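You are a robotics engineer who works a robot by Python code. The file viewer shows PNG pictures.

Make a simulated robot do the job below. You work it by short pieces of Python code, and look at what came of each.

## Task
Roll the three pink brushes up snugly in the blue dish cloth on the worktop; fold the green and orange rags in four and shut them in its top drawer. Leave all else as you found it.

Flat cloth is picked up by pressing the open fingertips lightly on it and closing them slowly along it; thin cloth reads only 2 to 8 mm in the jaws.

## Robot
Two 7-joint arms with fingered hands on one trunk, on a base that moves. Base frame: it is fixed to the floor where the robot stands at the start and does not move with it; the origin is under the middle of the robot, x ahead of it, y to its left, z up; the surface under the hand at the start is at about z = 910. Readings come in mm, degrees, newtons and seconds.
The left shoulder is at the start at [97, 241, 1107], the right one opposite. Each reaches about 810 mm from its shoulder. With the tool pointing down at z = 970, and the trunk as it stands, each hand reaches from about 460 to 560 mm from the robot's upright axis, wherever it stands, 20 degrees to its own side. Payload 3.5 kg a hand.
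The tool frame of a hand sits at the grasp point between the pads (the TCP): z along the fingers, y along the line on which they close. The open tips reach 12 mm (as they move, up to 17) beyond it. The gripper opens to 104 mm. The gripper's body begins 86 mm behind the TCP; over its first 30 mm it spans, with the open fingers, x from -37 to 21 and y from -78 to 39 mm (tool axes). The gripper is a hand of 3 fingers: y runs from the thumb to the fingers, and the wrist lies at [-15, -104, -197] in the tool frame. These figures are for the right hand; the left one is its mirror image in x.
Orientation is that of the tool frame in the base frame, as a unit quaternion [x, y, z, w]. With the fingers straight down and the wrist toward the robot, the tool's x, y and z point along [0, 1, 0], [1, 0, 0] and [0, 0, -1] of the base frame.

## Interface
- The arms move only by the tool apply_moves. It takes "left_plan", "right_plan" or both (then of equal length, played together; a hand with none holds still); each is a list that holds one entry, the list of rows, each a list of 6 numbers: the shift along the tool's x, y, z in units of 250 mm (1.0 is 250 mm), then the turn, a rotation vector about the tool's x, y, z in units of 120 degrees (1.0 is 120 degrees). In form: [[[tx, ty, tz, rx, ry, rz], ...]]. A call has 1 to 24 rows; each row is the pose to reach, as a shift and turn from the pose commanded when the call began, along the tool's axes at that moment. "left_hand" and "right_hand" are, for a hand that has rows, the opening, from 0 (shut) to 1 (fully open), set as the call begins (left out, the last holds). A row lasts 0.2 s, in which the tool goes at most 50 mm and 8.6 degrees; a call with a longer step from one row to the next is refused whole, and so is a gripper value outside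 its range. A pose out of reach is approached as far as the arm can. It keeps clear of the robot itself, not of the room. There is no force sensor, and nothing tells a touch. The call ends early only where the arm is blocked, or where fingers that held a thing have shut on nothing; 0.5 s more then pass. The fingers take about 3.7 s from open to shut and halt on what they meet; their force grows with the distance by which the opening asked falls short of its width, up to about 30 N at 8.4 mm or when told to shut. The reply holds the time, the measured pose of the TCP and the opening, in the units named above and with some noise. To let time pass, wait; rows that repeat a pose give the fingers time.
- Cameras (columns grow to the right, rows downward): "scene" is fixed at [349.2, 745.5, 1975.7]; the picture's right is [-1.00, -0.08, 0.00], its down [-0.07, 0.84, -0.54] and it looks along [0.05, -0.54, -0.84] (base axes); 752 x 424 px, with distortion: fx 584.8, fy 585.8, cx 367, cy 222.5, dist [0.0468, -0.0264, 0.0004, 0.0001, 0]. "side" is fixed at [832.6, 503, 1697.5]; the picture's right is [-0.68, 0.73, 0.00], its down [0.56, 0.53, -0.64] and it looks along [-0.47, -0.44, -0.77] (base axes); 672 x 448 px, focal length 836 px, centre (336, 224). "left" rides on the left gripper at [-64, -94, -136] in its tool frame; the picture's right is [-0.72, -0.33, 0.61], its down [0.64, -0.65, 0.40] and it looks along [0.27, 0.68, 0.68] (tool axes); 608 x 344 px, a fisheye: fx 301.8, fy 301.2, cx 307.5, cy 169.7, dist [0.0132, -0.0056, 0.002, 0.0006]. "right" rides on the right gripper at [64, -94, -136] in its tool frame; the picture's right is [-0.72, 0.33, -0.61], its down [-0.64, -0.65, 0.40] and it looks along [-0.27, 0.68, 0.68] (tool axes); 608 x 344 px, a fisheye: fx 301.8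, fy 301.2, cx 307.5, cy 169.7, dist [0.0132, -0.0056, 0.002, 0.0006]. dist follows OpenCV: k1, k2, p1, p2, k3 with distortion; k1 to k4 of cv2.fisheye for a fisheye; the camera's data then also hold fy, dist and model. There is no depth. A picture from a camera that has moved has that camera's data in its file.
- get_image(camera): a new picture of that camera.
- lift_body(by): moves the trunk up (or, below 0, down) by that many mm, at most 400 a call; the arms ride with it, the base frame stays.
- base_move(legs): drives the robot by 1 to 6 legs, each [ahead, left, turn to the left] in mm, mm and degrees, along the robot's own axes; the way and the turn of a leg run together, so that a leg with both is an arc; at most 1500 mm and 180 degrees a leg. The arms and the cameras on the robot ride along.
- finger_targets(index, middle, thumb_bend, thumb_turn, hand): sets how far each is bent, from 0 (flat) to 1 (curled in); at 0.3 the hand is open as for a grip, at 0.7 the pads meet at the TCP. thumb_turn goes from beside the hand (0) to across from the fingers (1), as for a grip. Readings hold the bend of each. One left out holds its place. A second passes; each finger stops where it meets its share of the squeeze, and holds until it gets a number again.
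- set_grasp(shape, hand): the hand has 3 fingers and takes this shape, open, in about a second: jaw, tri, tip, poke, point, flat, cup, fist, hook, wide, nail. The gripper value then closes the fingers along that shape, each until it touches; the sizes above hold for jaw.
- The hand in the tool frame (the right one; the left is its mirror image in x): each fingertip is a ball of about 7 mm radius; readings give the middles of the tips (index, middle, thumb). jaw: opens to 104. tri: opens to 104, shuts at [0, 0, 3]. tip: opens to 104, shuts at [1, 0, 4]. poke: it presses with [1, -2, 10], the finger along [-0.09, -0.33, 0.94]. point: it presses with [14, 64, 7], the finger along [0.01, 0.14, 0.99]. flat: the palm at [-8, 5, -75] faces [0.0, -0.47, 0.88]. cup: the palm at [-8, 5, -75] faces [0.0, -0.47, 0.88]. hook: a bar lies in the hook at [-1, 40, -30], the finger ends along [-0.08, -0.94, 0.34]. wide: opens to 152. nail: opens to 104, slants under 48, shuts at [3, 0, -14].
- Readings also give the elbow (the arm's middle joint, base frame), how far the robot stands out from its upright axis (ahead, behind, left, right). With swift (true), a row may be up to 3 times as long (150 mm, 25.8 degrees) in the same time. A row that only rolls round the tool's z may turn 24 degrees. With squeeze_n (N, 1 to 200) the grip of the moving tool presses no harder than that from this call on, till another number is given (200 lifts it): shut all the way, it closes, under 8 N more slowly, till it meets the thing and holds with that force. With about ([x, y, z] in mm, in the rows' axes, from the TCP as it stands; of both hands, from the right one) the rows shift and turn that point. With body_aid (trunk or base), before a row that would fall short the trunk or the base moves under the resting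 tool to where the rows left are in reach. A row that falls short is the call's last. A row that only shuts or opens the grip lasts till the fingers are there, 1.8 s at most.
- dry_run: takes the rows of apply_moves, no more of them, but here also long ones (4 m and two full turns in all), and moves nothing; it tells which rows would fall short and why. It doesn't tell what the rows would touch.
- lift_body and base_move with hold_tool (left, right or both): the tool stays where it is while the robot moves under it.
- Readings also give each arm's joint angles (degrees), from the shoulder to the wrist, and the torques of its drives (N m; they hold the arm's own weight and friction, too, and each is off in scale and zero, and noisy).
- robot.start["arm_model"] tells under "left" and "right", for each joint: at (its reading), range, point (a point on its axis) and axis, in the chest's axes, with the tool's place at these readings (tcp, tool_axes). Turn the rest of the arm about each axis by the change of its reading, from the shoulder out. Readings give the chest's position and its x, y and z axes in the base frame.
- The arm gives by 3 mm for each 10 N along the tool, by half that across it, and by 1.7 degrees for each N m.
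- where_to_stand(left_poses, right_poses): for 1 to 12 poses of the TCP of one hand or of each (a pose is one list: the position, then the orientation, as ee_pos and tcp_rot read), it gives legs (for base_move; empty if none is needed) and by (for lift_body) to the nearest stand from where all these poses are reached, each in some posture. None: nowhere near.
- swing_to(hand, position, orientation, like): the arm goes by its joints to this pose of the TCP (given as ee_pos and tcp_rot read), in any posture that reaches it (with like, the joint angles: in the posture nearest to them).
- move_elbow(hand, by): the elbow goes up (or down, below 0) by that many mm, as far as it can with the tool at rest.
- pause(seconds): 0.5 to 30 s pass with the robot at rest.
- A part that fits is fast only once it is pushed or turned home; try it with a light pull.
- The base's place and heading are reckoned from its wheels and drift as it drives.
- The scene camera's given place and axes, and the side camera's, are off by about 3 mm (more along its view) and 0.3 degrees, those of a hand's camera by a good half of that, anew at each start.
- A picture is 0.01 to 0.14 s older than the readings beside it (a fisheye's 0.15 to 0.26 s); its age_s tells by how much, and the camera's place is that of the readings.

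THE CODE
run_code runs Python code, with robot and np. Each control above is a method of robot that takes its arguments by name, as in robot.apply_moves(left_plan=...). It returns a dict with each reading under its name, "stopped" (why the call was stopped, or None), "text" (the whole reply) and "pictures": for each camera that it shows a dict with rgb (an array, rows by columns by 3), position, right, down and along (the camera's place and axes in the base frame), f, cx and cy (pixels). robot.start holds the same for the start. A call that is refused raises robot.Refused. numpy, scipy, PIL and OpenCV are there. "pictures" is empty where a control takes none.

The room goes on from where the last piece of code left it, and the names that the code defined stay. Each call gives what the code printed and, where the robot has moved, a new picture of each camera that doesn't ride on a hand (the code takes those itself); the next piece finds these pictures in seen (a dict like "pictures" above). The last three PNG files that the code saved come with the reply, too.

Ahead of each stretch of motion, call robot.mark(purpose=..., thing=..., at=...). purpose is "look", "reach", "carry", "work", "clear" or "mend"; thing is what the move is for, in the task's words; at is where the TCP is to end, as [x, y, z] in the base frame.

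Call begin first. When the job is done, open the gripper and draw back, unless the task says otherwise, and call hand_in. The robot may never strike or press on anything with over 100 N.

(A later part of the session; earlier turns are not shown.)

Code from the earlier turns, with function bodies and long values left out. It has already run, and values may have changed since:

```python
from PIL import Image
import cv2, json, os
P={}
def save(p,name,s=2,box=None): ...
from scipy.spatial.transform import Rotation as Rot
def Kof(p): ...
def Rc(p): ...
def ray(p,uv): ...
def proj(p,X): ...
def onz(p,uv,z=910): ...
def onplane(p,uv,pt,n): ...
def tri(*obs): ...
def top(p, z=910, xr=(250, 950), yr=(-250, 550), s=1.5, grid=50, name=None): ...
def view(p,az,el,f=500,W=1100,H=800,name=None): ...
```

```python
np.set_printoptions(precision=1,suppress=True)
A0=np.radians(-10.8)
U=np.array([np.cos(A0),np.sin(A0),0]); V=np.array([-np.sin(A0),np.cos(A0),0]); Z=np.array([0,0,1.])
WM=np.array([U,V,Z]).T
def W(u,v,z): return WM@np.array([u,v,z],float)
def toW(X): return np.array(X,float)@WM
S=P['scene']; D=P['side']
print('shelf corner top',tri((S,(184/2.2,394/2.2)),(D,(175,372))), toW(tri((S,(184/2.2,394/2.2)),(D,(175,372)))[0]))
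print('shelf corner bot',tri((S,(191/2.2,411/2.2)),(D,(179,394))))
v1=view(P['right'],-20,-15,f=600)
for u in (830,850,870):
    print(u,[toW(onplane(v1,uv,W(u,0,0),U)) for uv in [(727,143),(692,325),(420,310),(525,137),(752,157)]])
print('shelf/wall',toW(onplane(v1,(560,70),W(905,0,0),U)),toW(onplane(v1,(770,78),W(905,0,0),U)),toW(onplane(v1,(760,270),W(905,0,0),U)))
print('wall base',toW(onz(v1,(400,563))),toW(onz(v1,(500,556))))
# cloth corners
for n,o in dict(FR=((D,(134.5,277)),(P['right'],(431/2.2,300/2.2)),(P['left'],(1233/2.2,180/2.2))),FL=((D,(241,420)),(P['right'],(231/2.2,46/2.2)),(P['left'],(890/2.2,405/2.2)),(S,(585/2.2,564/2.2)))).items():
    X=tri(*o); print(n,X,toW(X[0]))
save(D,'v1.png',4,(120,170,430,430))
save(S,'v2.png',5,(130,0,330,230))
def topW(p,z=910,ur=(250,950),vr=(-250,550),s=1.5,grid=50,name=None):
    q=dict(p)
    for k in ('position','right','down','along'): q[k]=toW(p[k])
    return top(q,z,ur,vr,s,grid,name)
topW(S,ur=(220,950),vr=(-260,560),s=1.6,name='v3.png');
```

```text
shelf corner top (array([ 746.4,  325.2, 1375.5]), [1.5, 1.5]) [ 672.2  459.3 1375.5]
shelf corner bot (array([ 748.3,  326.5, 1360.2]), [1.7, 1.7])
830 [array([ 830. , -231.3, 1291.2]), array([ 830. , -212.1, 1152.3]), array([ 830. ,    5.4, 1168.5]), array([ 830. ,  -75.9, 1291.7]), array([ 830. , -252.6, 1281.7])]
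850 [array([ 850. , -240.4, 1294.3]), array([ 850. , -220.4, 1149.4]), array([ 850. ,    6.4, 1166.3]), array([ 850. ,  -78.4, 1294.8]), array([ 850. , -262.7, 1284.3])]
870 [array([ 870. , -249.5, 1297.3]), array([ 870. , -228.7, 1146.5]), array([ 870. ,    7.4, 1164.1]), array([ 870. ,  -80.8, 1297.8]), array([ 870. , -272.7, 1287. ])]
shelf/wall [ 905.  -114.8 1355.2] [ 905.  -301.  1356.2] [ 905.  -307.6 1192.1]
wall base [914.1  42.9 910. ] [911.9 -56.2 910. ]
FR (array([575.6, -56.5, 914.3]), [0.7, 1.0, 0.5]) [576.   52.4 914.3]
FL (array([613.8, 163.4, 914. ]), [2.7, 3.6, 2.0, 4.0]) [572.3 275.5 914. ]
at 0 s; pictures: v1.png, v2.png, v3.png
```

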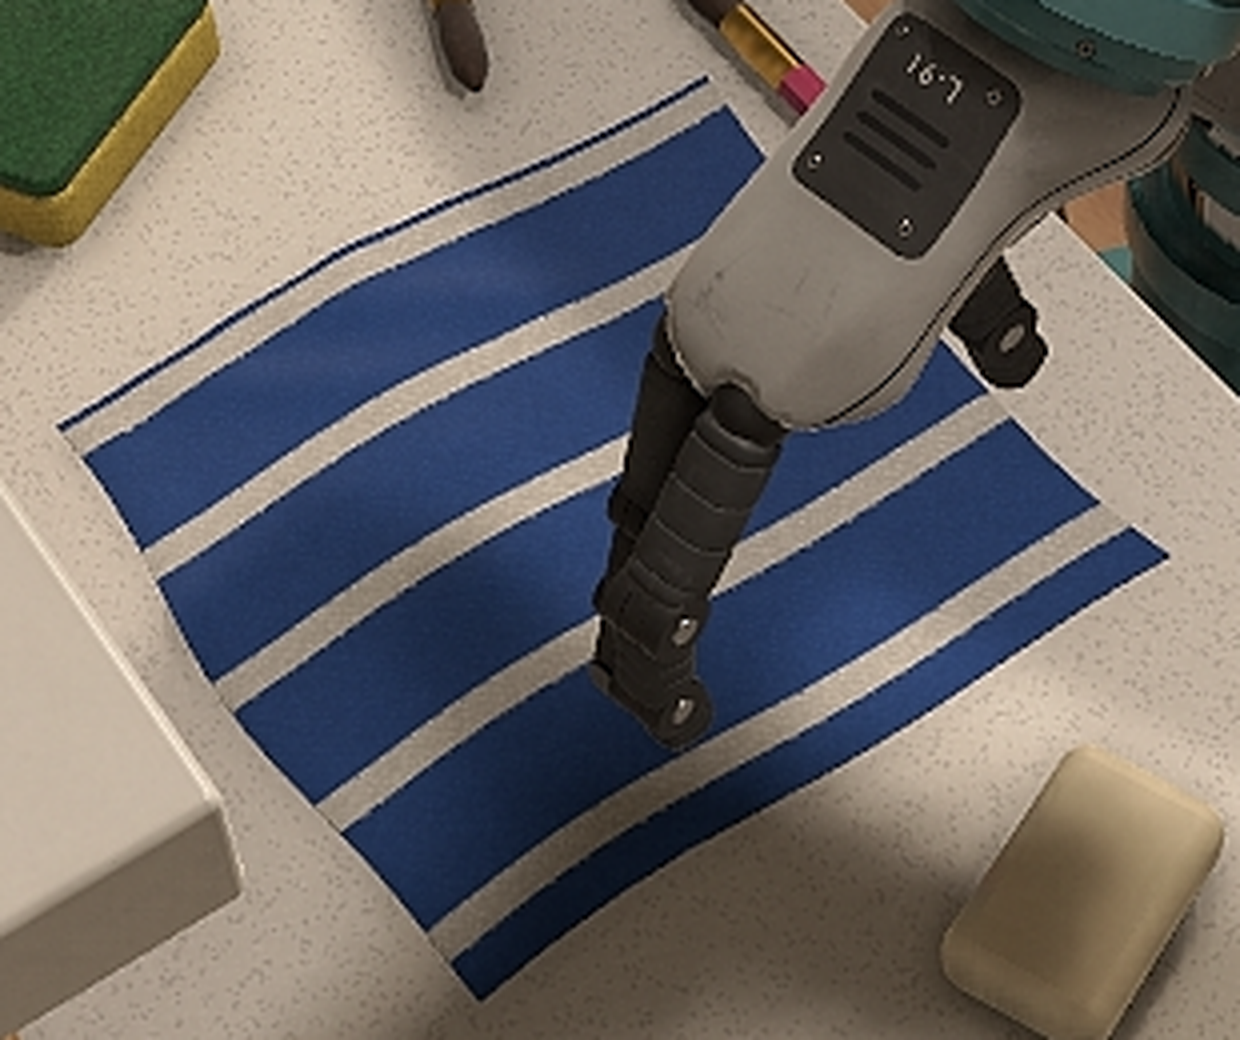

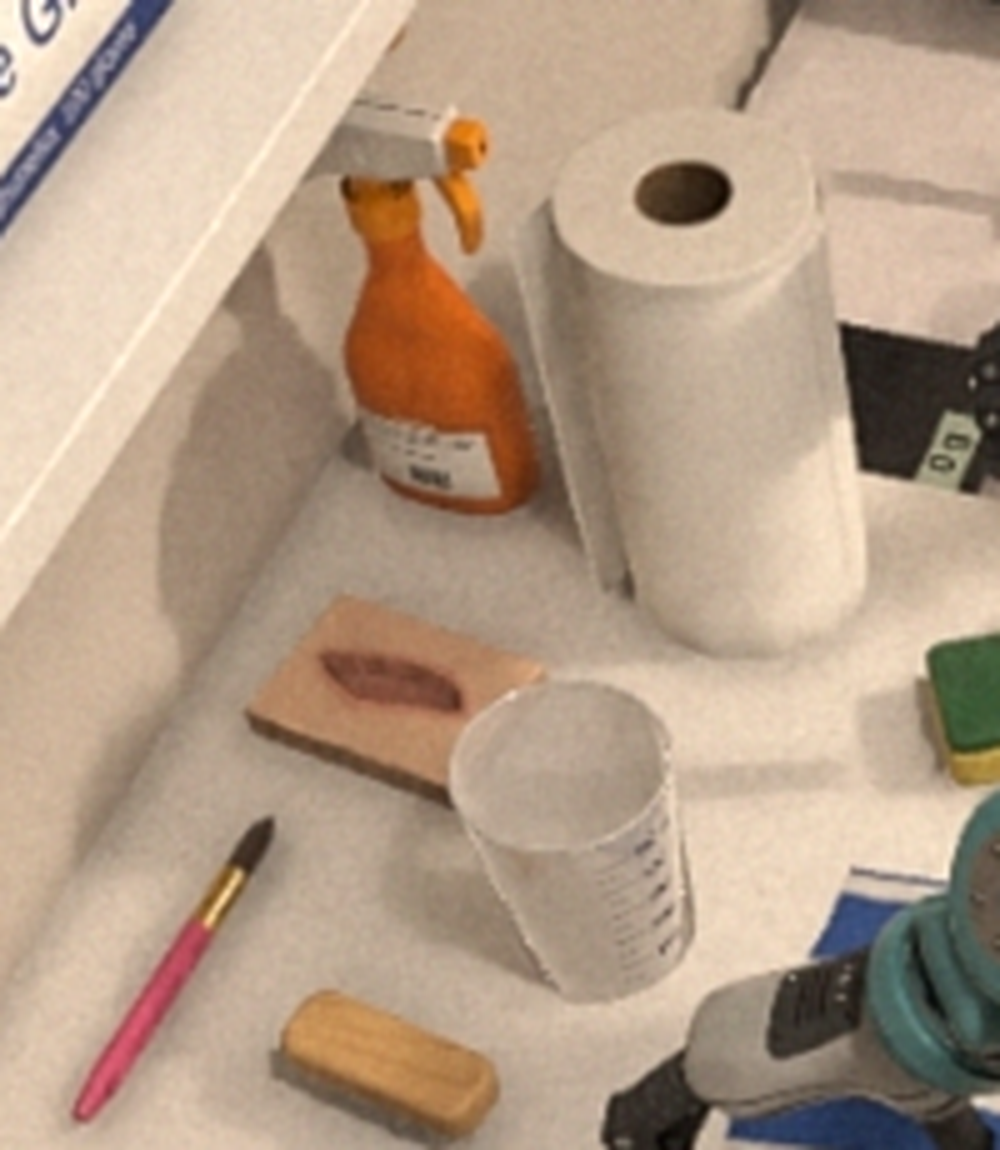

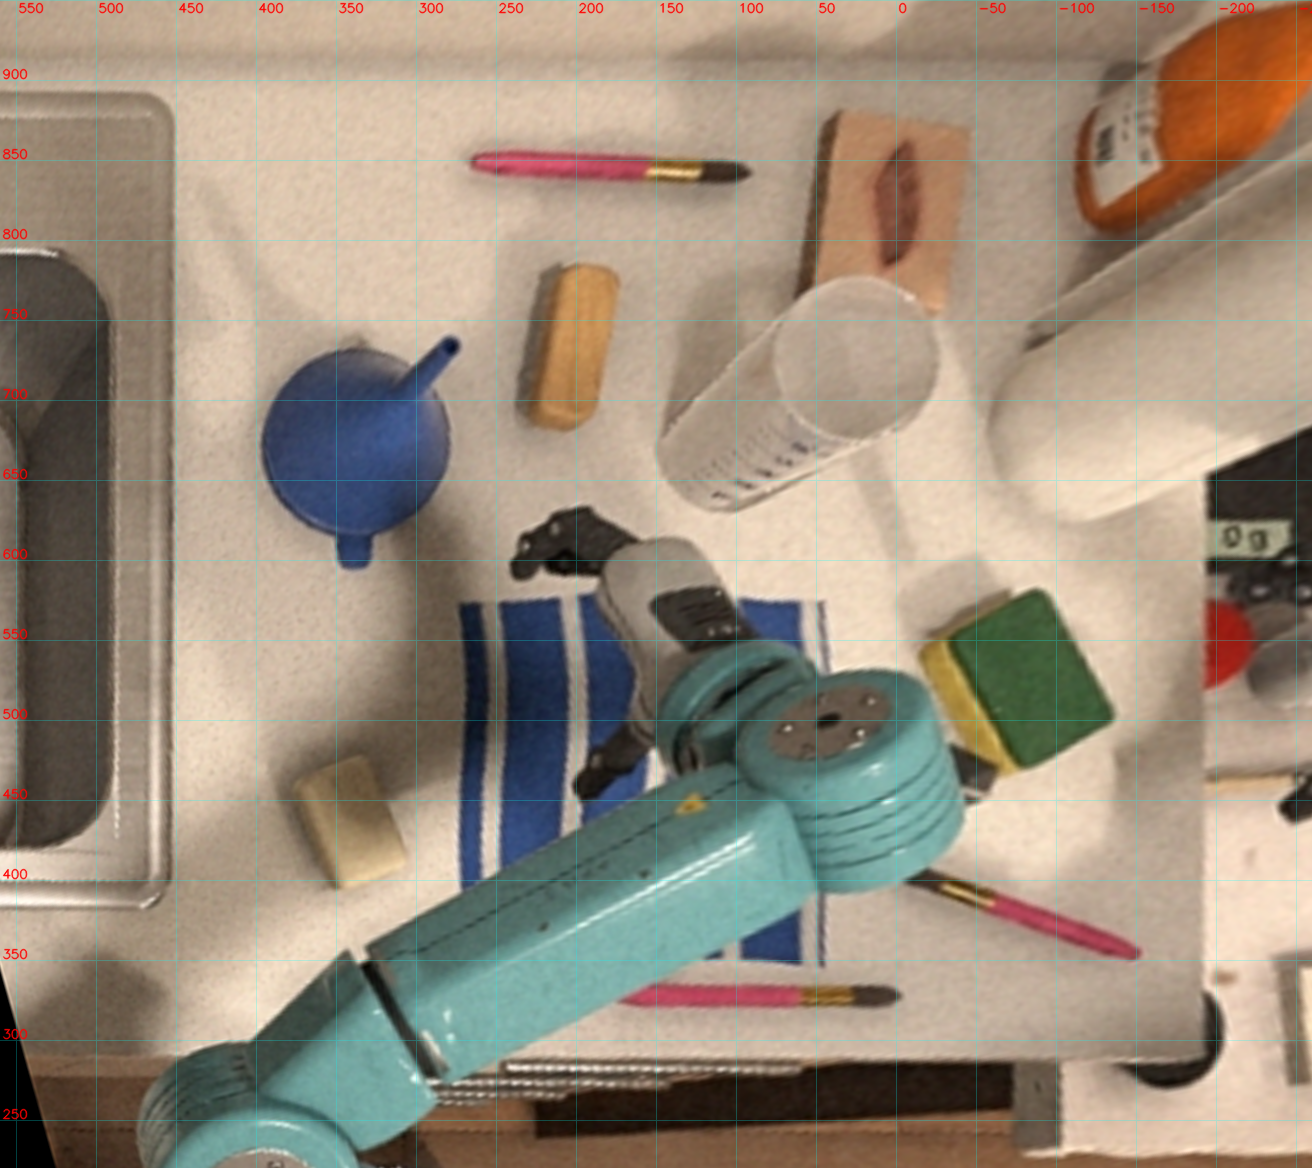

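```python
AM=robot.start['arm_model']
last=robot.start
def Rax(ax,deg): 
    ax=np.array(ax,float); return Rot.from_rotvec(ax/np.linalg.norm(ax)*np.radians(deg)).as_matrix()
def _rod(a,t):
    K=np.array([[0,-a[2],a[1]],[a[2],0,-a[0]],[-a[1],a[0],0]]); return np.eye(3)+np.sin(t)*K+(1-np.cos(t))*K@K
MOD={}
for h in AM:
    m=AM[h]; ax=np.array(m['axis'],float); ax/=np.linalg.norm(ax,axis=1)[:,None]
    u_,s_,vt_=np.linalg.svd(np.array(m['tool_axes']).T)
    MOD[h]=dict(at=np.array(m['at']),rng=np.array(m['range']),pt=np.array(m['point'],float),ax=ax,tcp=np.array(m['tcp'],float),R=u_@vt_)
def fk(h,q,chest=None):
    m=MOD[h]; R=np.eye(3); t=np.zeros(3); pts=[]; axs=[]
    if chest is not None: t=np.array(chest[0],float); R=np.array(chest[1],float)
    for i in range(7):
        p=R@m['pt'][i]+t; a=R@m['ax'][i]; pts.append(p); axs.append(a)
        Q=_rod(a,np.radians(q[i]-m['at'][i])); R=Q@R; t=Q@(t-p)+p
    return R@m['tcp']+t,R@m['R'],np.array(pts),np.array(axs)
def chest_of(r): return np.array(r['chest position'],float),np.array(r['chest axes'],float).T
def ik(h,p,R,q0,chest,it=60,mar=2,qref=None):
    q=np.array(q0,float); rg=MOD[h]['rng']
    for k in range(it):
        pp,RR,pts,axs=fk(h,q,chest)
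        e=np.r_[p-pp,Rot.from_matrix(R@RR.T).as_rotvec()*200]
        if np.linalg.norm(e)<.05: break
        J=np.r_[np.cross(axs,pp-pts).T,axs.T*200]
        w=np.ones(7)
        for _ in range(3):
            Jw=J*w; dq=np.degrees(Jw.T@np.linalg.solve(Jw@Jw.T+100*np.eye(6),e))
            bad=((q+dq>rg[:,1]-mar)&(q>=rg[:,1]-mar-1e-6))|((q+dq<rg[:,0]+mar)&(q<=rg[:,0]+mar+1e-6))
            if not (bad&(w>0)).any(): break
            w[bad]=0
        dq*=min(1,15/max(abs(dq).max(),1e-9))
        q=np.clip(q+dq,rg[:,0]+mar,rg[:,1]-mar)
    return q,np.linalg.norm(e)
for h in ('left','right'):
    print(fk(h,last[h+'_joint angles'],chest_of(last))[0], fk(h,last[h+'_joint angles'],chest_of(last))[2])
RD=np.array([[0,1,0],[1,0,0],[0,0,-1.]]).T
def ori(yaw=0,pitch=0,roll=0):
    # worktop frame. yaw: fingers' side turned to the left; pitch>0: tool z points ahead (wrist lower); roll>0: tool z points to the left
    return WM@Rax([0,0,1],yaw)@Rax([0,-1,0],pitch)@Rax([1,0,0],roll)@RD
def pose7(p,R): return [float(x) for x in np.r_[p,Rot.from_matrix(R).as_quat()]]
for nm,kw in dict(
  far=dict(left_poses=[pose7(W(845,185,920),ori(0,15))]),
  far0=dict(left_poses=[pose7(W(845,185,920),ori(0,0))]),
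  near=dict(right_poses=[pose7(W(328,95,920),ori(0,0))]),
  nearL=dict(left_poses=[pose7(W(328,95,920),ori(0,0))]),
  b2=dict(right_poses=[pose7(W(378,-70,920),ori(-17,0))]),
  roll=dict(left_poses=[pose7(W(u,220,920),ori(-25,0)) for u in (350,580)],right_poses=[pose7(W(u,110,920),ori(25,0)) for u in (350,580)]),
  ).items():
    r=robot.where_to_stand(**kw); print(nm,r['text'])
```

```text
[ 528.   208.3 1081.6] [[  97.2  173.5 1107. ]
 [  97.2  240.5 1107. ]
 [ 156.3  308.2 1117.3]
 [ 311.9  448.8 1155.3]
 [ 363.9  385.4 1200.6]
 [ 423.   223.4 1278.6]
 [ 456.2  223.3 1234.8]]
[ 448.6 -150.5 1084.8] [[  97.2 -173.5 1107. ]
 [  97.2 -240.5 1107. ]
 [ 155.7 -304.3 1133.4]
 [ 307.7 -433.2 1209. ]
 [ 335.8 -350.4 1242.6]
 [ 344.1 -165.4 1282.1]
 [ 377.3 -165.5 1238.1]]
far legs: [[75.0, 0.0, 0.0], [0.0, 0.0, -30.0]]
by: 0.0
far0 legs: [[75.0, 0.0, 0.0], [0.0, 0.0, -60.0]]
by: 0.0
near legs: []
by: 0.0
nearL legs: []
by: 100.0
b2 legs: []
by: 100.0
roll legs: []
by: 100.0
at 0 s; pictures: scene, side
```

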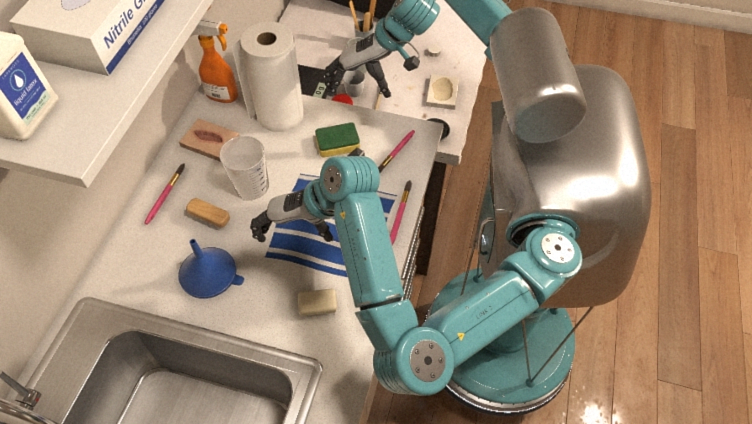

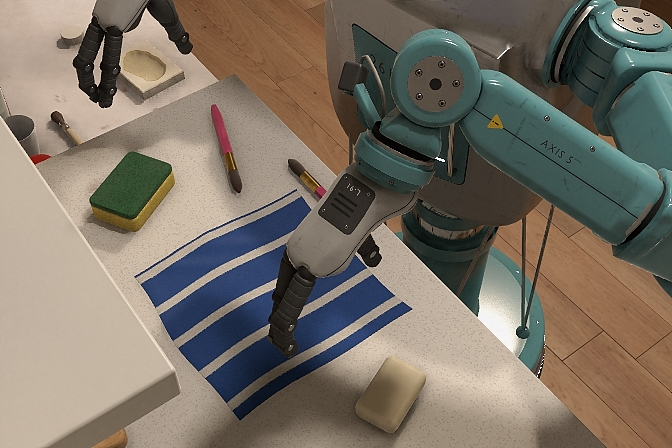

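```python
def draw(p,polys,s=2,col=(0,255,0),box=None,name=None,im=None):
    if im is None: im=cv2.resize(p['rgb'],None,fx=s,fy=s,interpolation=cv2.INTER_CUBIC)
    for pl in polys:
        uv=(proj(p,pl)+.5)*s-.5
        if len(uv)==1: cv2.circle(im,tuple(np.int32(uv[0])),3,col,1)
        else: cv2.polylines(im,[np.int32(uv*16)],False,col,1,cv2.LINE_AA,4)
    if name:
        o=im if box is None else im[int(box[1]*s):int(box[3]*s),int(box[0]*s):int(box[2]*s)]
        Image.fromarray(o).save(name)
    return im
def circ(c,r): 
    t=np.linspace(0,2*np.pi,50); return np.array(c)+np.c_[r*np.cos(t),r*np.sin(t),0*t]
def boxl(lo,hi,T=lambda x:x):
    L=[]
    for a in range(3):
        b,c=(a+1)%3,(a+2)%3
        for i in (0,1):
            for j in (0,1):
                p=np.zeros((2,3)); p[:,a]=lo[a],hi[a]; p[:,b]=(lo[b],hi[b])[i]; p[:,c]=(lo[c],hi[c])[j]
                L.append(np.array([T(x) for x in np.linspace(p[0],p[1],8)]))
    return L
cp,cR=chest_of(last)
pl=boxl((-130,-175,-350),(130,175,70),lambda x:cp+cR@x)+[circ((0,0,z),240) for z in (150,250)]
pl+=[circ(W(670,110,910),38),circ(W(670,110,1040),46),circ(W(680,-115,910),58),circ(W(680,-115,1150),58),circ(W(675,338,910),58),circ(W(675,338,1015),6)]
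draw(S,pl,2.2,name='v1.png'); draw(D,pl,2,name='v2.png'); draw(P['right'],pl[14:],2,name='v3.png');
print('funnel top',tri((S,(425/2.2,530/2.2)),(P['left'],(614/2.2,230/2.2))),toW(tri((S,(425/2.2,530/2.2)),(P['left'],(614/2.2,230/2.2)))[0]))
print('spray nozzle',toW(tri((S,(130+482/5,143/5)),(P['right'],(1008/2.2,210/2.2)))[0]),tri((S,(130+482/5,143/5)),(P['right'],(1008/2.2,210/2.2))))
print('roll top',toW(tri((S,(130+684/5,193/5)),(P['right'],(990/2.2,230/2.2)))[0]))
```

```text
funnel top (array([ 719.4,  209.9, 1040.1]), [0.2, 0.2]) [ 667.3  341.  1040.1]
spray nozzle [ 777.3 -125.  1135.5] (array([ 740.1, -268.4, 1135.5]), [1.0, 1.0])
roll top [ 675.6 -104.3 1145.1]
at 0 s; pictures: v1.png, v2.png, v3.png
```

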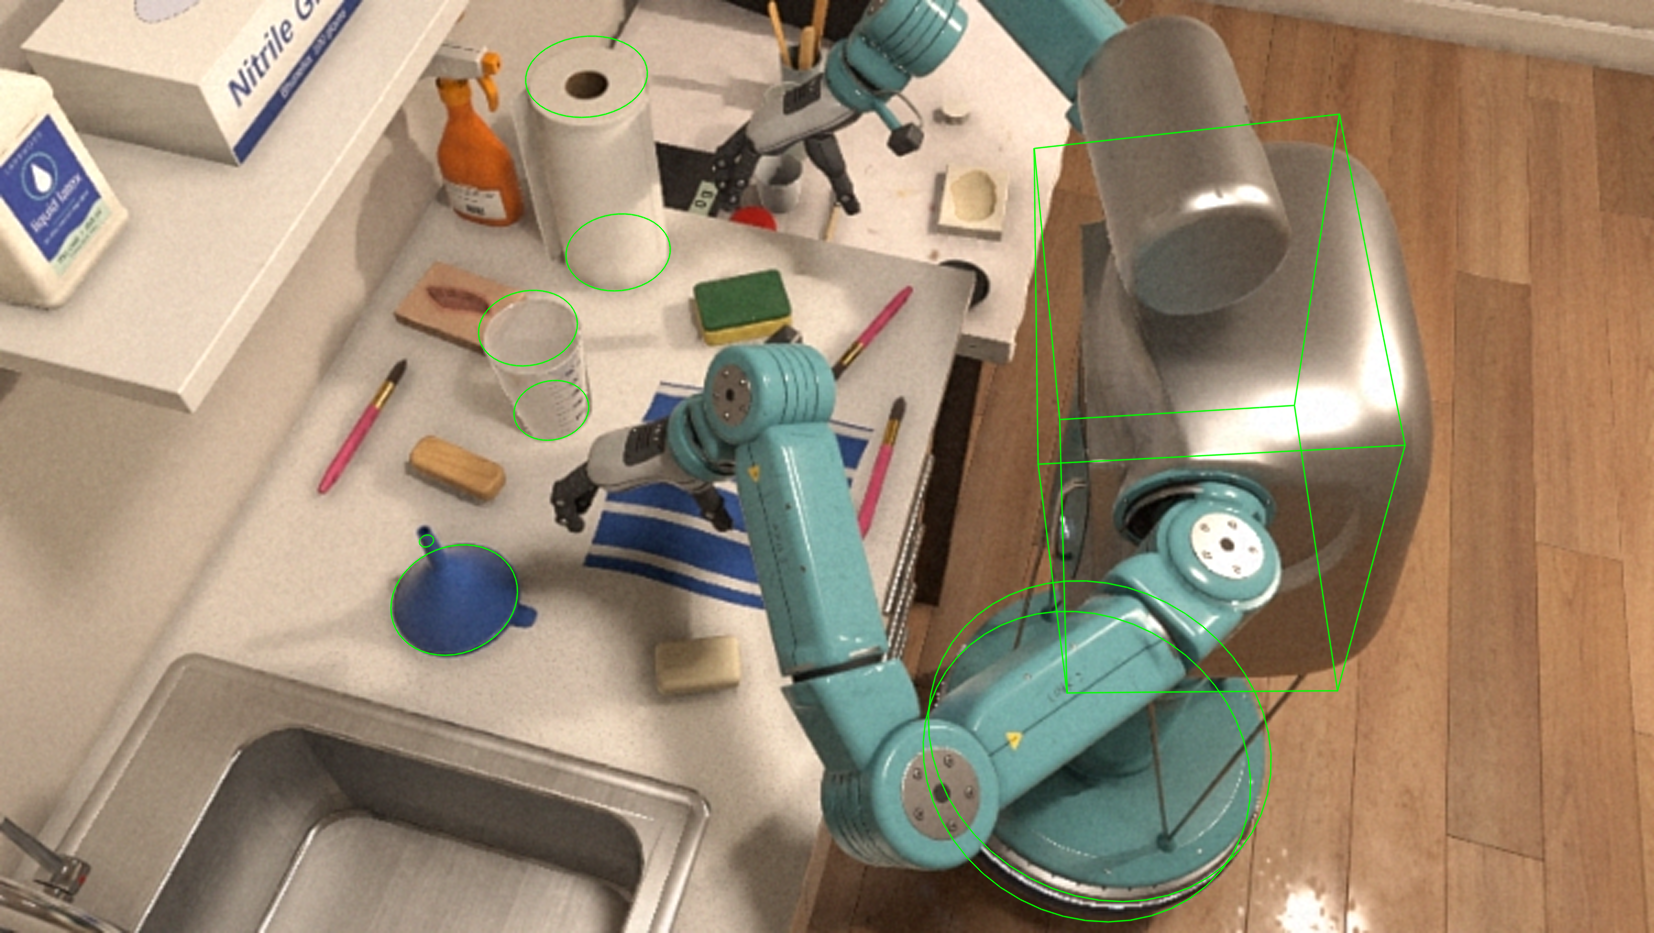

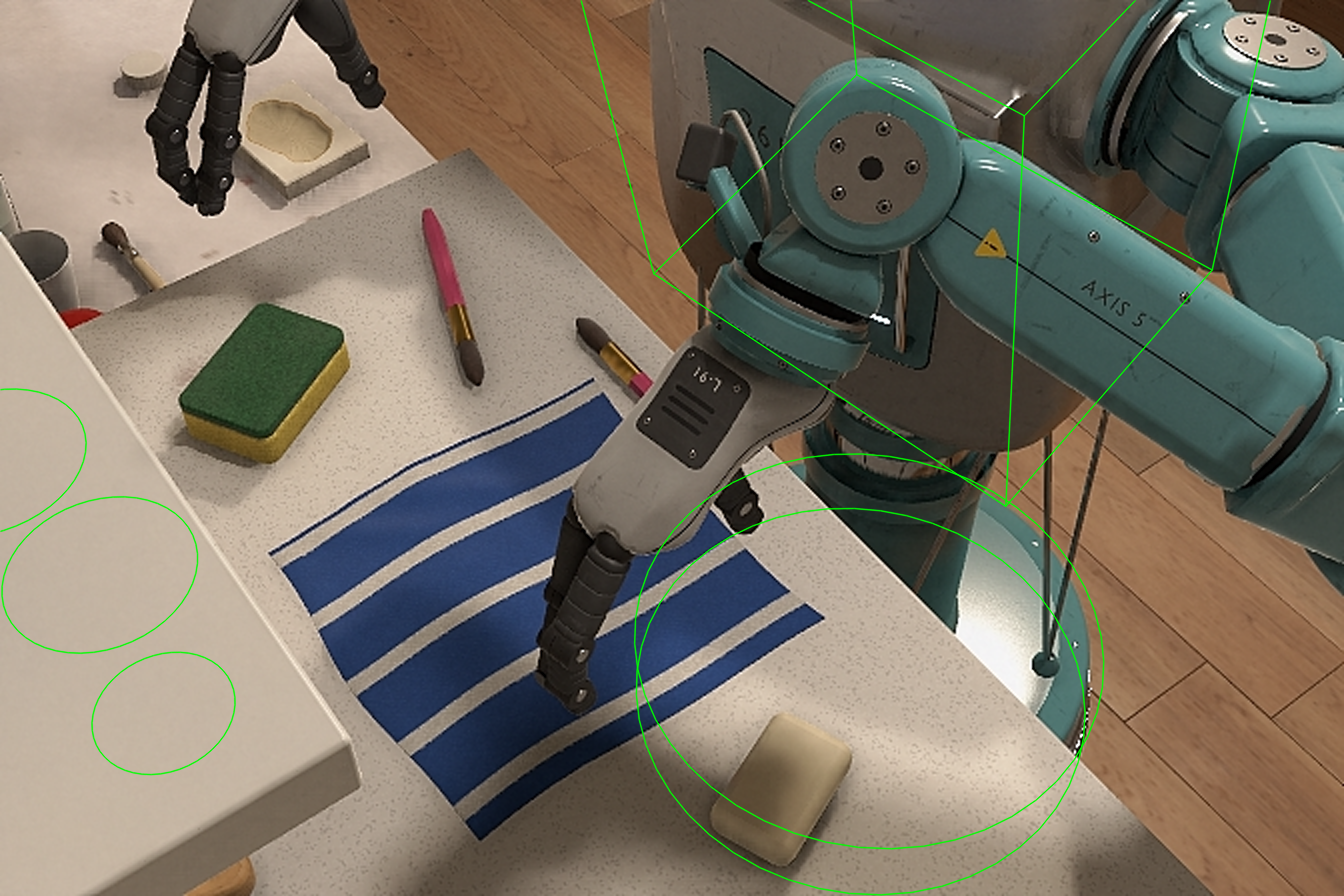

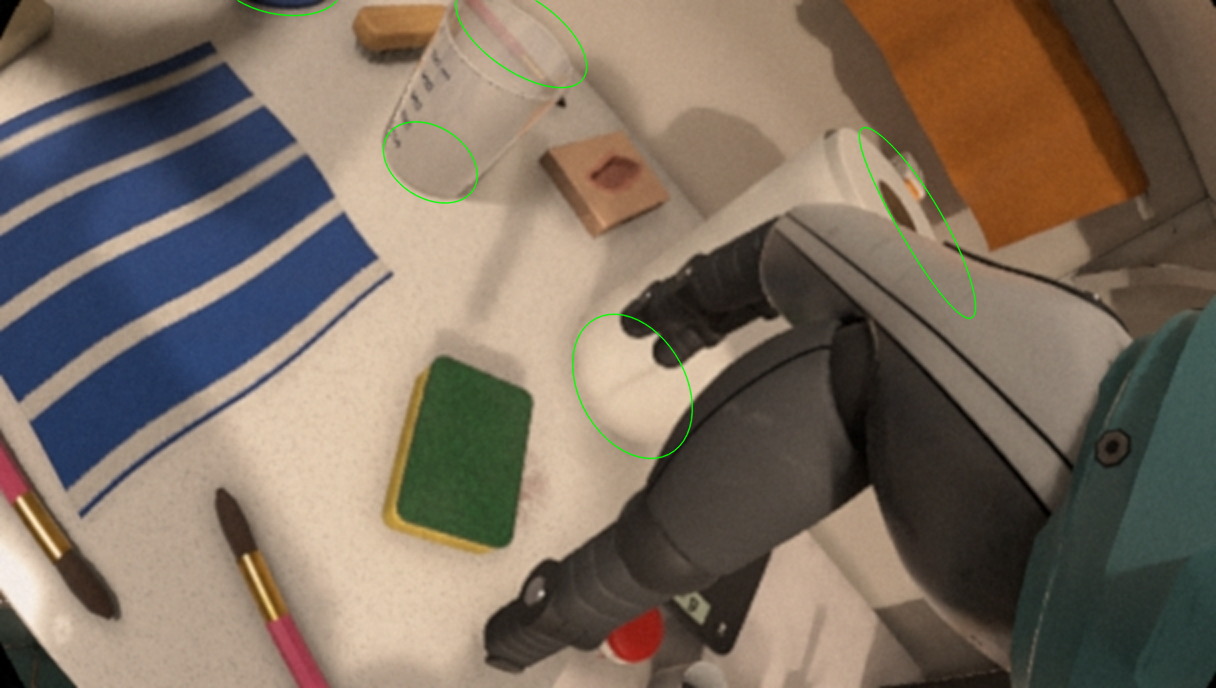

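```python
def pinkline(p,z,ur,vr,s=4):
    im=topW(p,z,ur,vr,s,0).astype(float)
    m=(im[...,0]-im[...,1]>45)&(im[...,2]>im[...,1]-5)
    r,c=np.nonzero(m)
    pts=np.c_[ur[1]-(r+.5)/s,vr[1]-(c+.5)/s]
    mu=pts.mean(0); d=np.linalg.svd(pts-mu,full_matrices=False)[2][0]; d*=np.sign(d[1])
    t=(pts-mu)@d
    return mu,np.degrees(np.arctan2(-d[0],d[1])).round(1),(mu+d*t.min()),(mu+d*t.max()),len(pts)/s/s/(t.max()-t.min())
for nm,p,ur,vr in [('far S',S,(810,880),(80,300)),('far L',P['left'],(810,890),(80,300)),('b2 S',S,(330,420),(-170,20)),('b2 D',D,(330,420),(-170,20)),('b1 S',S,(305,350),(0,200))]:
    print(nm,pinkline(p,918,ur,vr))
a=topW(D,918,(300,430),(-170,80),4); b=topW(S,918,(300,430),(-170,80),4); c=topW(S,918,(800,890),(50,300),4); d=topW(P['left'],918,(800,890),(50,300),4)
Image.fromarray(np.vstack([a,b,c,d])).save('v1.png')
def chest_at(u,v,hd,ch=None):
    cp,cR=ch if ch else chest_of(robot.start)
    Rb=WM@Rax([0,0,1],hd); return W(u,v,0)+Rb@cp,Rb@cR
def sols(h,p,R,ch,n=30,seed=0):
    rs=np.random.RandomState(seed); out=[]
    q0=np.array(last[h+'_joint angles'])
    for i in range(n):
        q,e=ik(h,p,R,q0+(rs.randn(7)*25 if i else 0),ch)
        if e<.5:
            rg=MOD[h]['rng']; out.append((min((q-rg[:,0]).min(),(rg[:,1]-q).min()),q,toW(fk(h,q,ch)[2][3])))
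    return sorted(out,key=lambda x:-x[0])
for (u,v,hd) in [(30,160,-20),(30,160,-25),(30,120,-20),(20,160,-30)]:
    ch=chest_at(u,v,hd)
    print(u,v,hd)
    for h,p,R in [('left',W(841,205,926),ori(0,0)),('right',W(372,-85,926),ori(-19,0))]:
        s_=sols(h,p,R,ch,12); print('  ',h,len(s_),s_[:1])
```

```text
far S (array([841.6, 213.3]), np.float64(-2.0), array([839.7, 160.5]), array([843.5, 268.3]), np.float64(15.416736100281515))
far L (array([849.1, 219.8]), np.float64(-2.0), array([847.3, 166.9]), array([851. , 274.5]), np.float64(23.19421904160614))
b2 S (array([368.3, -98.3]), np.float64(-19.0), array([ 352.1, -145.4]), array([383.7, -53.6]), np.float64(14.149088985720892))
b2 D (array([369.6, -95.7]), np.float64(-19.9), array([ 352.2, -143.9]), array([385.5, -51.8]), np.float64(11.74114106898699))
b1 S (array([326.1, 118.3]), np.float64(0.4), array([326.5,  66.6]), array([325.8, 174.6]), np.float64(13.609444107595603))
30 160 -20
   left 12 [(np.float64(48.43129386953914), array([105.5,  30.2, -93.3,  50.4,  67.3, -62.9,  46.5]), array([ 505.3,  377.9, 1119.9]))]
   right 0 []
30 160 -25
   left 12 [(np.float64(50.73716587652994), array([106.6,  41.2, -94.7,  60.5,  65.9, -64.3,  50.7]), array([ 517. ,  393.7, 1122.4]))]
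   right 12 [(np.float64(4.284393421283767), array([ 103.8,   32.3,  -87.2,  139.7, -123.1,   98. ,  -81.6]), array([ 203.4, -337.4, 1114.9]))]
30 120 -20
   left 12 [(np.float64(52.99148768845823), array([106. ,  36.5, -93.9,  55. ,  68.3, -62. ,  44.8]), array([ 500.7,  370.8, 1120.9]))]
   right 0 []
20 160 -30
   left 12 [(np.float64(50.81405785436965), array([107.5,  49.7, -95.9,  64.3,  65.9, -64.2,  51. ]), array([ 517.6,  394.5, 1123.3]))]
   right 12 [(np.float64(11.407890965725898), array([ 104. ,   25.7,  -87.7,  132.6, -123.9,   94.5,  -86. ]), array([ 177.4, -329.9, 1116. ]))]
at 0 s; pictures: v1.png
```

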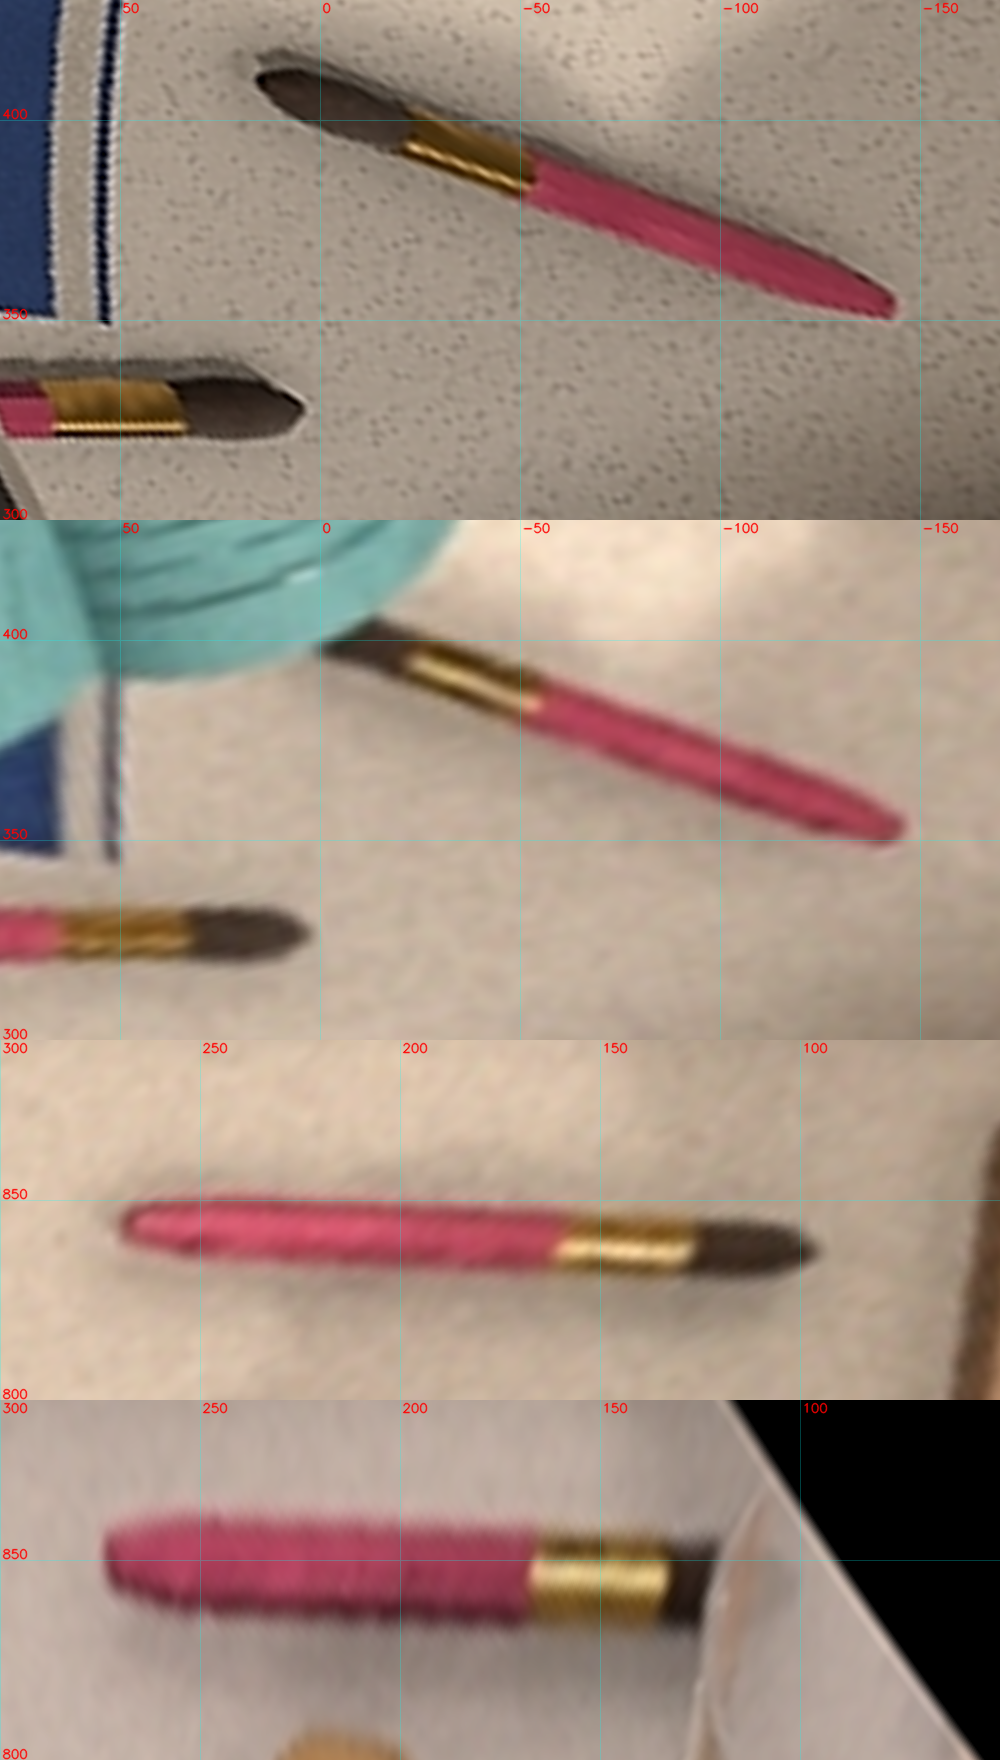

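```python
from scipy.interpolate import CubicSpline, PchipInterpolator
cmd={}; LOG=[]; HP=[]
def meas(h,r=None):
    r=r or last
    return np.array(r[h+'_ee_pos'],float),Rot.from_quat(r[h+'_tcp_rot']).as_matrix()
def sync(hs=('left','right')):
    for h in hs: cmd[h]=meas(h)
sync()
def ang(R):
    M=WM.T@R@RD.T
    y,p,r=Rot.from_matrix(M).as_euler('ZYX',degrees=True); return np.array([y,-p,r])
def show(r=None,hs=('left','right')):
    r=r or last
    print('t',r['time'],'stopped:',r['stopped'],'base',r['robot x, y, heading'],'chest',r['chest position'],r['chest axes'][0])
    for h in hs:
        p,R=meas(h,r)
        print(' ',h,'W',toW(p),'ypr',ang(R),'err',toW(p-cmd[h][0]),'w',r[h+'_width'],'q',r[h+'_joint angles'],'elb',toW(r[h+'_elbow']))
        print('     tips',r[h+'_fingertips'],'bend',r[h+'_bend'],'tq',r[h+'_joint torques'])
def upd(r):
    global last
    last=r; LOG.append({k:v for k,v in r.items() if k!='pictures'}); return r
def snap(c):
    r=robot.get_image(camera=c); p=r['pictures'][c]; P[c]=p; p['cam']=c; p['k']=len(LOG); HP.append(p); return p
def mark(purpose,thing,at): robot.mark(purpose=purpose,thing=thing,at=[round(float(x),1) for x in at])
def leg_to(u,v,hd):
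    x,y,h=last['robot x, y, heading']; t=W(u,v,0); th=np.radians(hd+np.degrees(A0)-h)
    d=Rax([0,0,1],-h)@(t-np.array([x,y,0]))
    if abs(th)>1e-3: d=Rax([0,0,1],-np.degrees(th)/2)@d*(th/2)/np.sin(th/2)
    return [round(float(d[0]),1),round(float(d[1]),1),round(float(np.degrees(th)),2)]
def baseW():
    x,y,h=last['robot x, y, heading']; w=toW([x,y,0]); return np.array([w[0],w[1],h-np.degrees(A0)])
P0=dict(P)
L=leg_to(20,160,-30); print(L)
mark('reach','far pink brush',W(581,74,1081))
upd(robot.base_move(legs=[L])); sync(); show(); print(baseW()); print(last['text'][:300])
snap('left'); snap('right')
save(P['left'],'v1.png',2); save(P['right'],'v2.png',2)
```

```text
[-5.2, 163.6, -40.7]
t 2.4 stopped: None base [51.5, 159.9, -39.0] chest [112.9, 109.9, 1111.3] [0.7575, -0.6162, -0.2156]
  left W [ 585.4   98.5 1081.5] ypr [-28.3   0.1  -0. ] err [0. 0. 0.] w 103.8 q [112.3, 48.5, -67.5, 113.0, 74.1, -98.0, 59.8] elb [ 509.7  412.8 1155. ]
     tips [[-5.1, 57.9, 2.4], [10.9, 59.0, 4.4], [-0.9, -59.2, 1.8]] bend [0.3, 0.3, 0.3, 0.97] tq [10.69, -1.73, 5.36, -0.56, -0.56, 0.31, 0.03]
  right W [ 345.2 -179.2 1084.6] ypr [-28.4  -0.    0. ] err [0. 0. 0.] w 103.5 q [126.8, 44.8, -77.6, 126.8, -95.2, 98.1, -99.3] elb [  87.2 -361.1 1209. ]
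     tips [[6.0, 57.7, 3.4], [-11.3, 59.3, 4.2], [0.6, -59.4, 2.0]] bend [0.3, 0.3, 0.3, 0.97] tq [10.3, -1.62, 5.01, -1.55, -0.51, -0.11, 0.08]
[ 20.6 166.7 -28.2]
time: 2.4
left_ee_pos: [593.5, -12.9, 1081.5]
left_tcp_rot: [0.903, 0.43, 0.0, 0.001]
left_width: 103.8
left_shape: jaw
left_bend: [0.3, 0.3, 0.3, 0.97]
left_fingertips: [[-5.1, 57.9, 2.4], [10.9, 59.0, 4.4], [-0.9, -59.2, 1.8]]
left_joint angles: [112.3, 48.5, -67.5, 113.0, 74.1, -98.0, 59.8]
left_
at 2 s; pictures: scene, side, v1.png, v2.png
```

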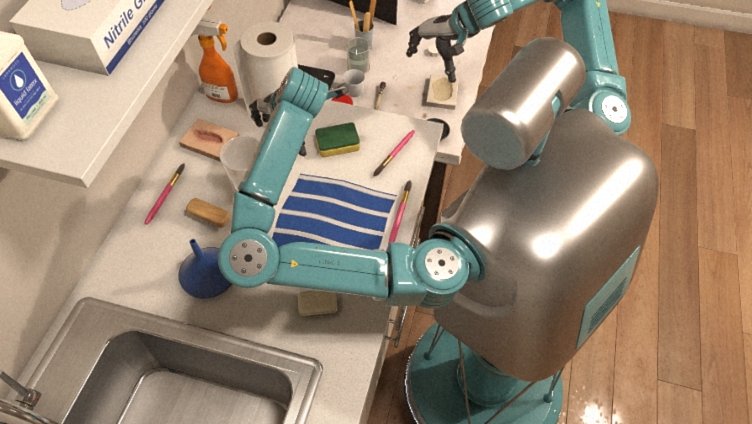

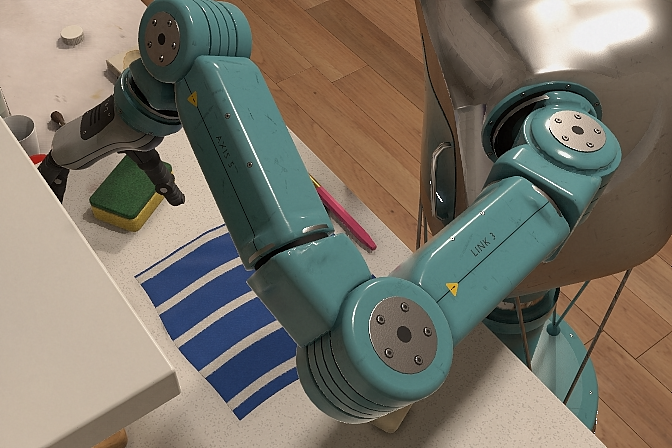

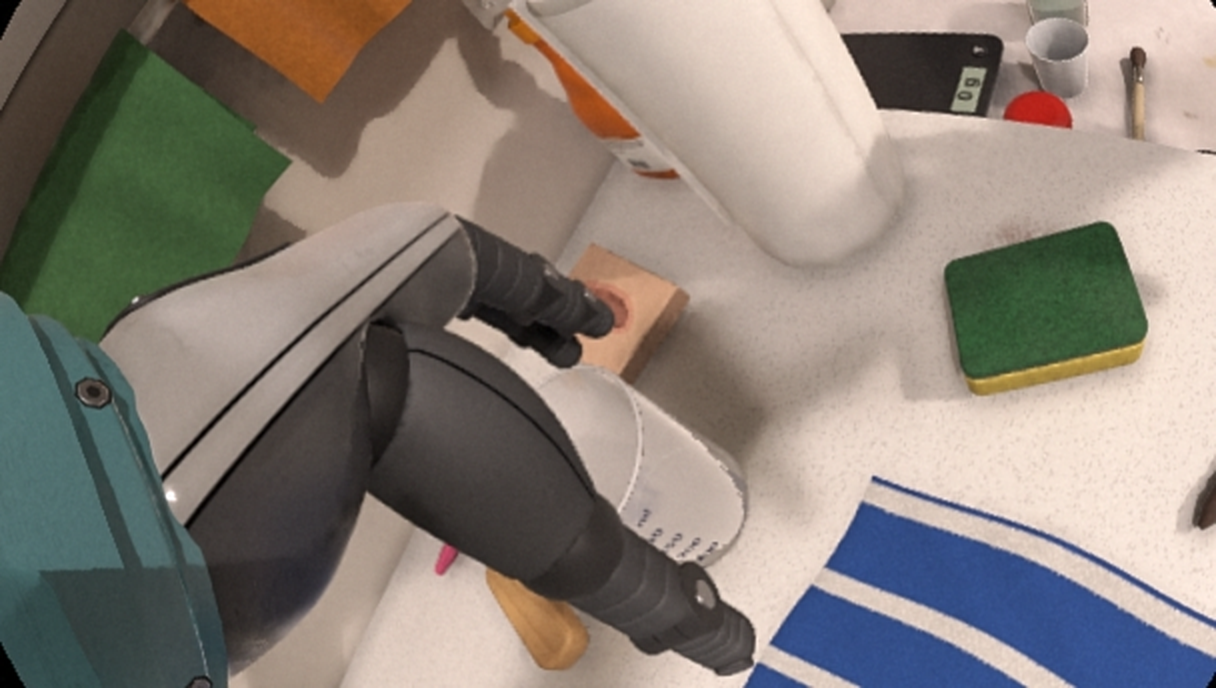

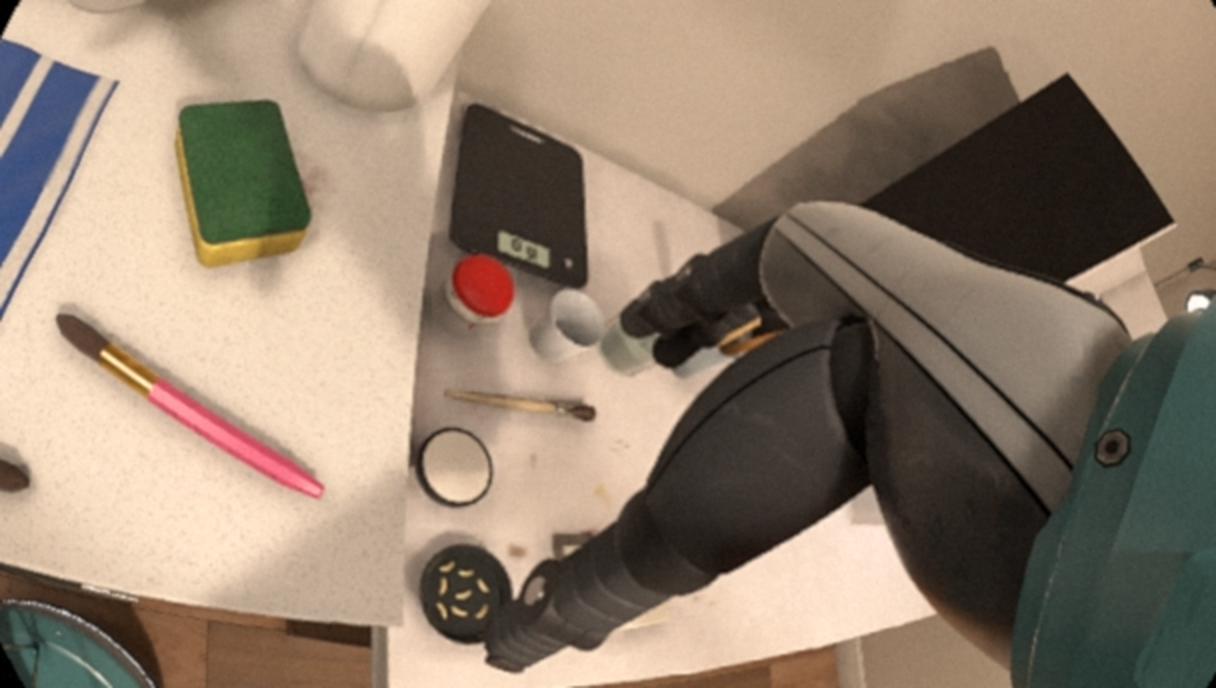

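```python
PL1=P['left']; PR1=P['right']; S1=seen['scene']; D1=seen['side']
def wallW(p,u=850,vr=(-350,450),zr=(1000,1400),s=1.5,grid=50,name=None):
    H=int((zr[1]-zr[0])*s); Wd=int((vr[1]-vr[0])*s)
    zs=zr[1]-(np.arange(H)+.5)/s; vs=vr[1]-(np.arange(Wd)+.5)/s
    Zz,Vv=np.meshgrid(zs,vs,indexing='ij')
    X=np.c_[np.full(Zz.size,u),Vv.ravel(),Zz.ravel()]@WM.T
    uv=proj(p,X).astype(np.float32).reshape(H,Wd,2)
    im=cv2.remap(p['rgb'],uv[...,0],uv[...,1],cv2.INTER_CUBIC)
    ov=im.copy()
    for z in range(int(np.ceil(zr[0]/grid))*grid,int(zr[1])+1,grid):
        r=int((zr[1]-z)*s); cv2.line(ov,(0,r),(Wd,r),(0,255,255),1)
    for v in range(int(np.ceil(vr[0]/grid))*grid,int(vr[1])+1,grid):
        c=int((vr[1]-v)*s); cv2.line(ov,(c,0),(c,H),(0,255,255),1)
    im=cv2.addWeighted(im,.75,ov,.25,0)
    for z in range(int(np.ceil(zr[0]/grid))*grid,int(zr[1])+1,grid): cv2.putText(im,str(z),(2,int((zr[1]-z)*s)-2),0,.42,(255,0,0),1,cv2.LINE_AA)
    for v in range(int(np.ceil(vr[0]/grid))*grid,int(vr[1])+1,grid): cv2.putText(im,str(v),(int((vr[1]-v)*s)+2,12),0,.42,(255,0,0),1,cv2.LINE_AA)
    if name: Image.fromarray(im).save(name)
    return im
Image.fromarray(np.vstack([wallW(PL1,850),wallW(P0['right'],850)])).save('v1.png')
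ims=[topW(p,914,(280,620),(-200,150),2) for p in (PL1,PR1,D,P0['right'])]
Image.fromarray(np.vstack([np.hstack(ims[:2]),np.hstack(ims[2:])])).save('v2.png')
save(S1,'v3.png',6,(350,170,470,400))
```

```text
at 2 s; pictures: v1.png, v2.png, v3.png
```

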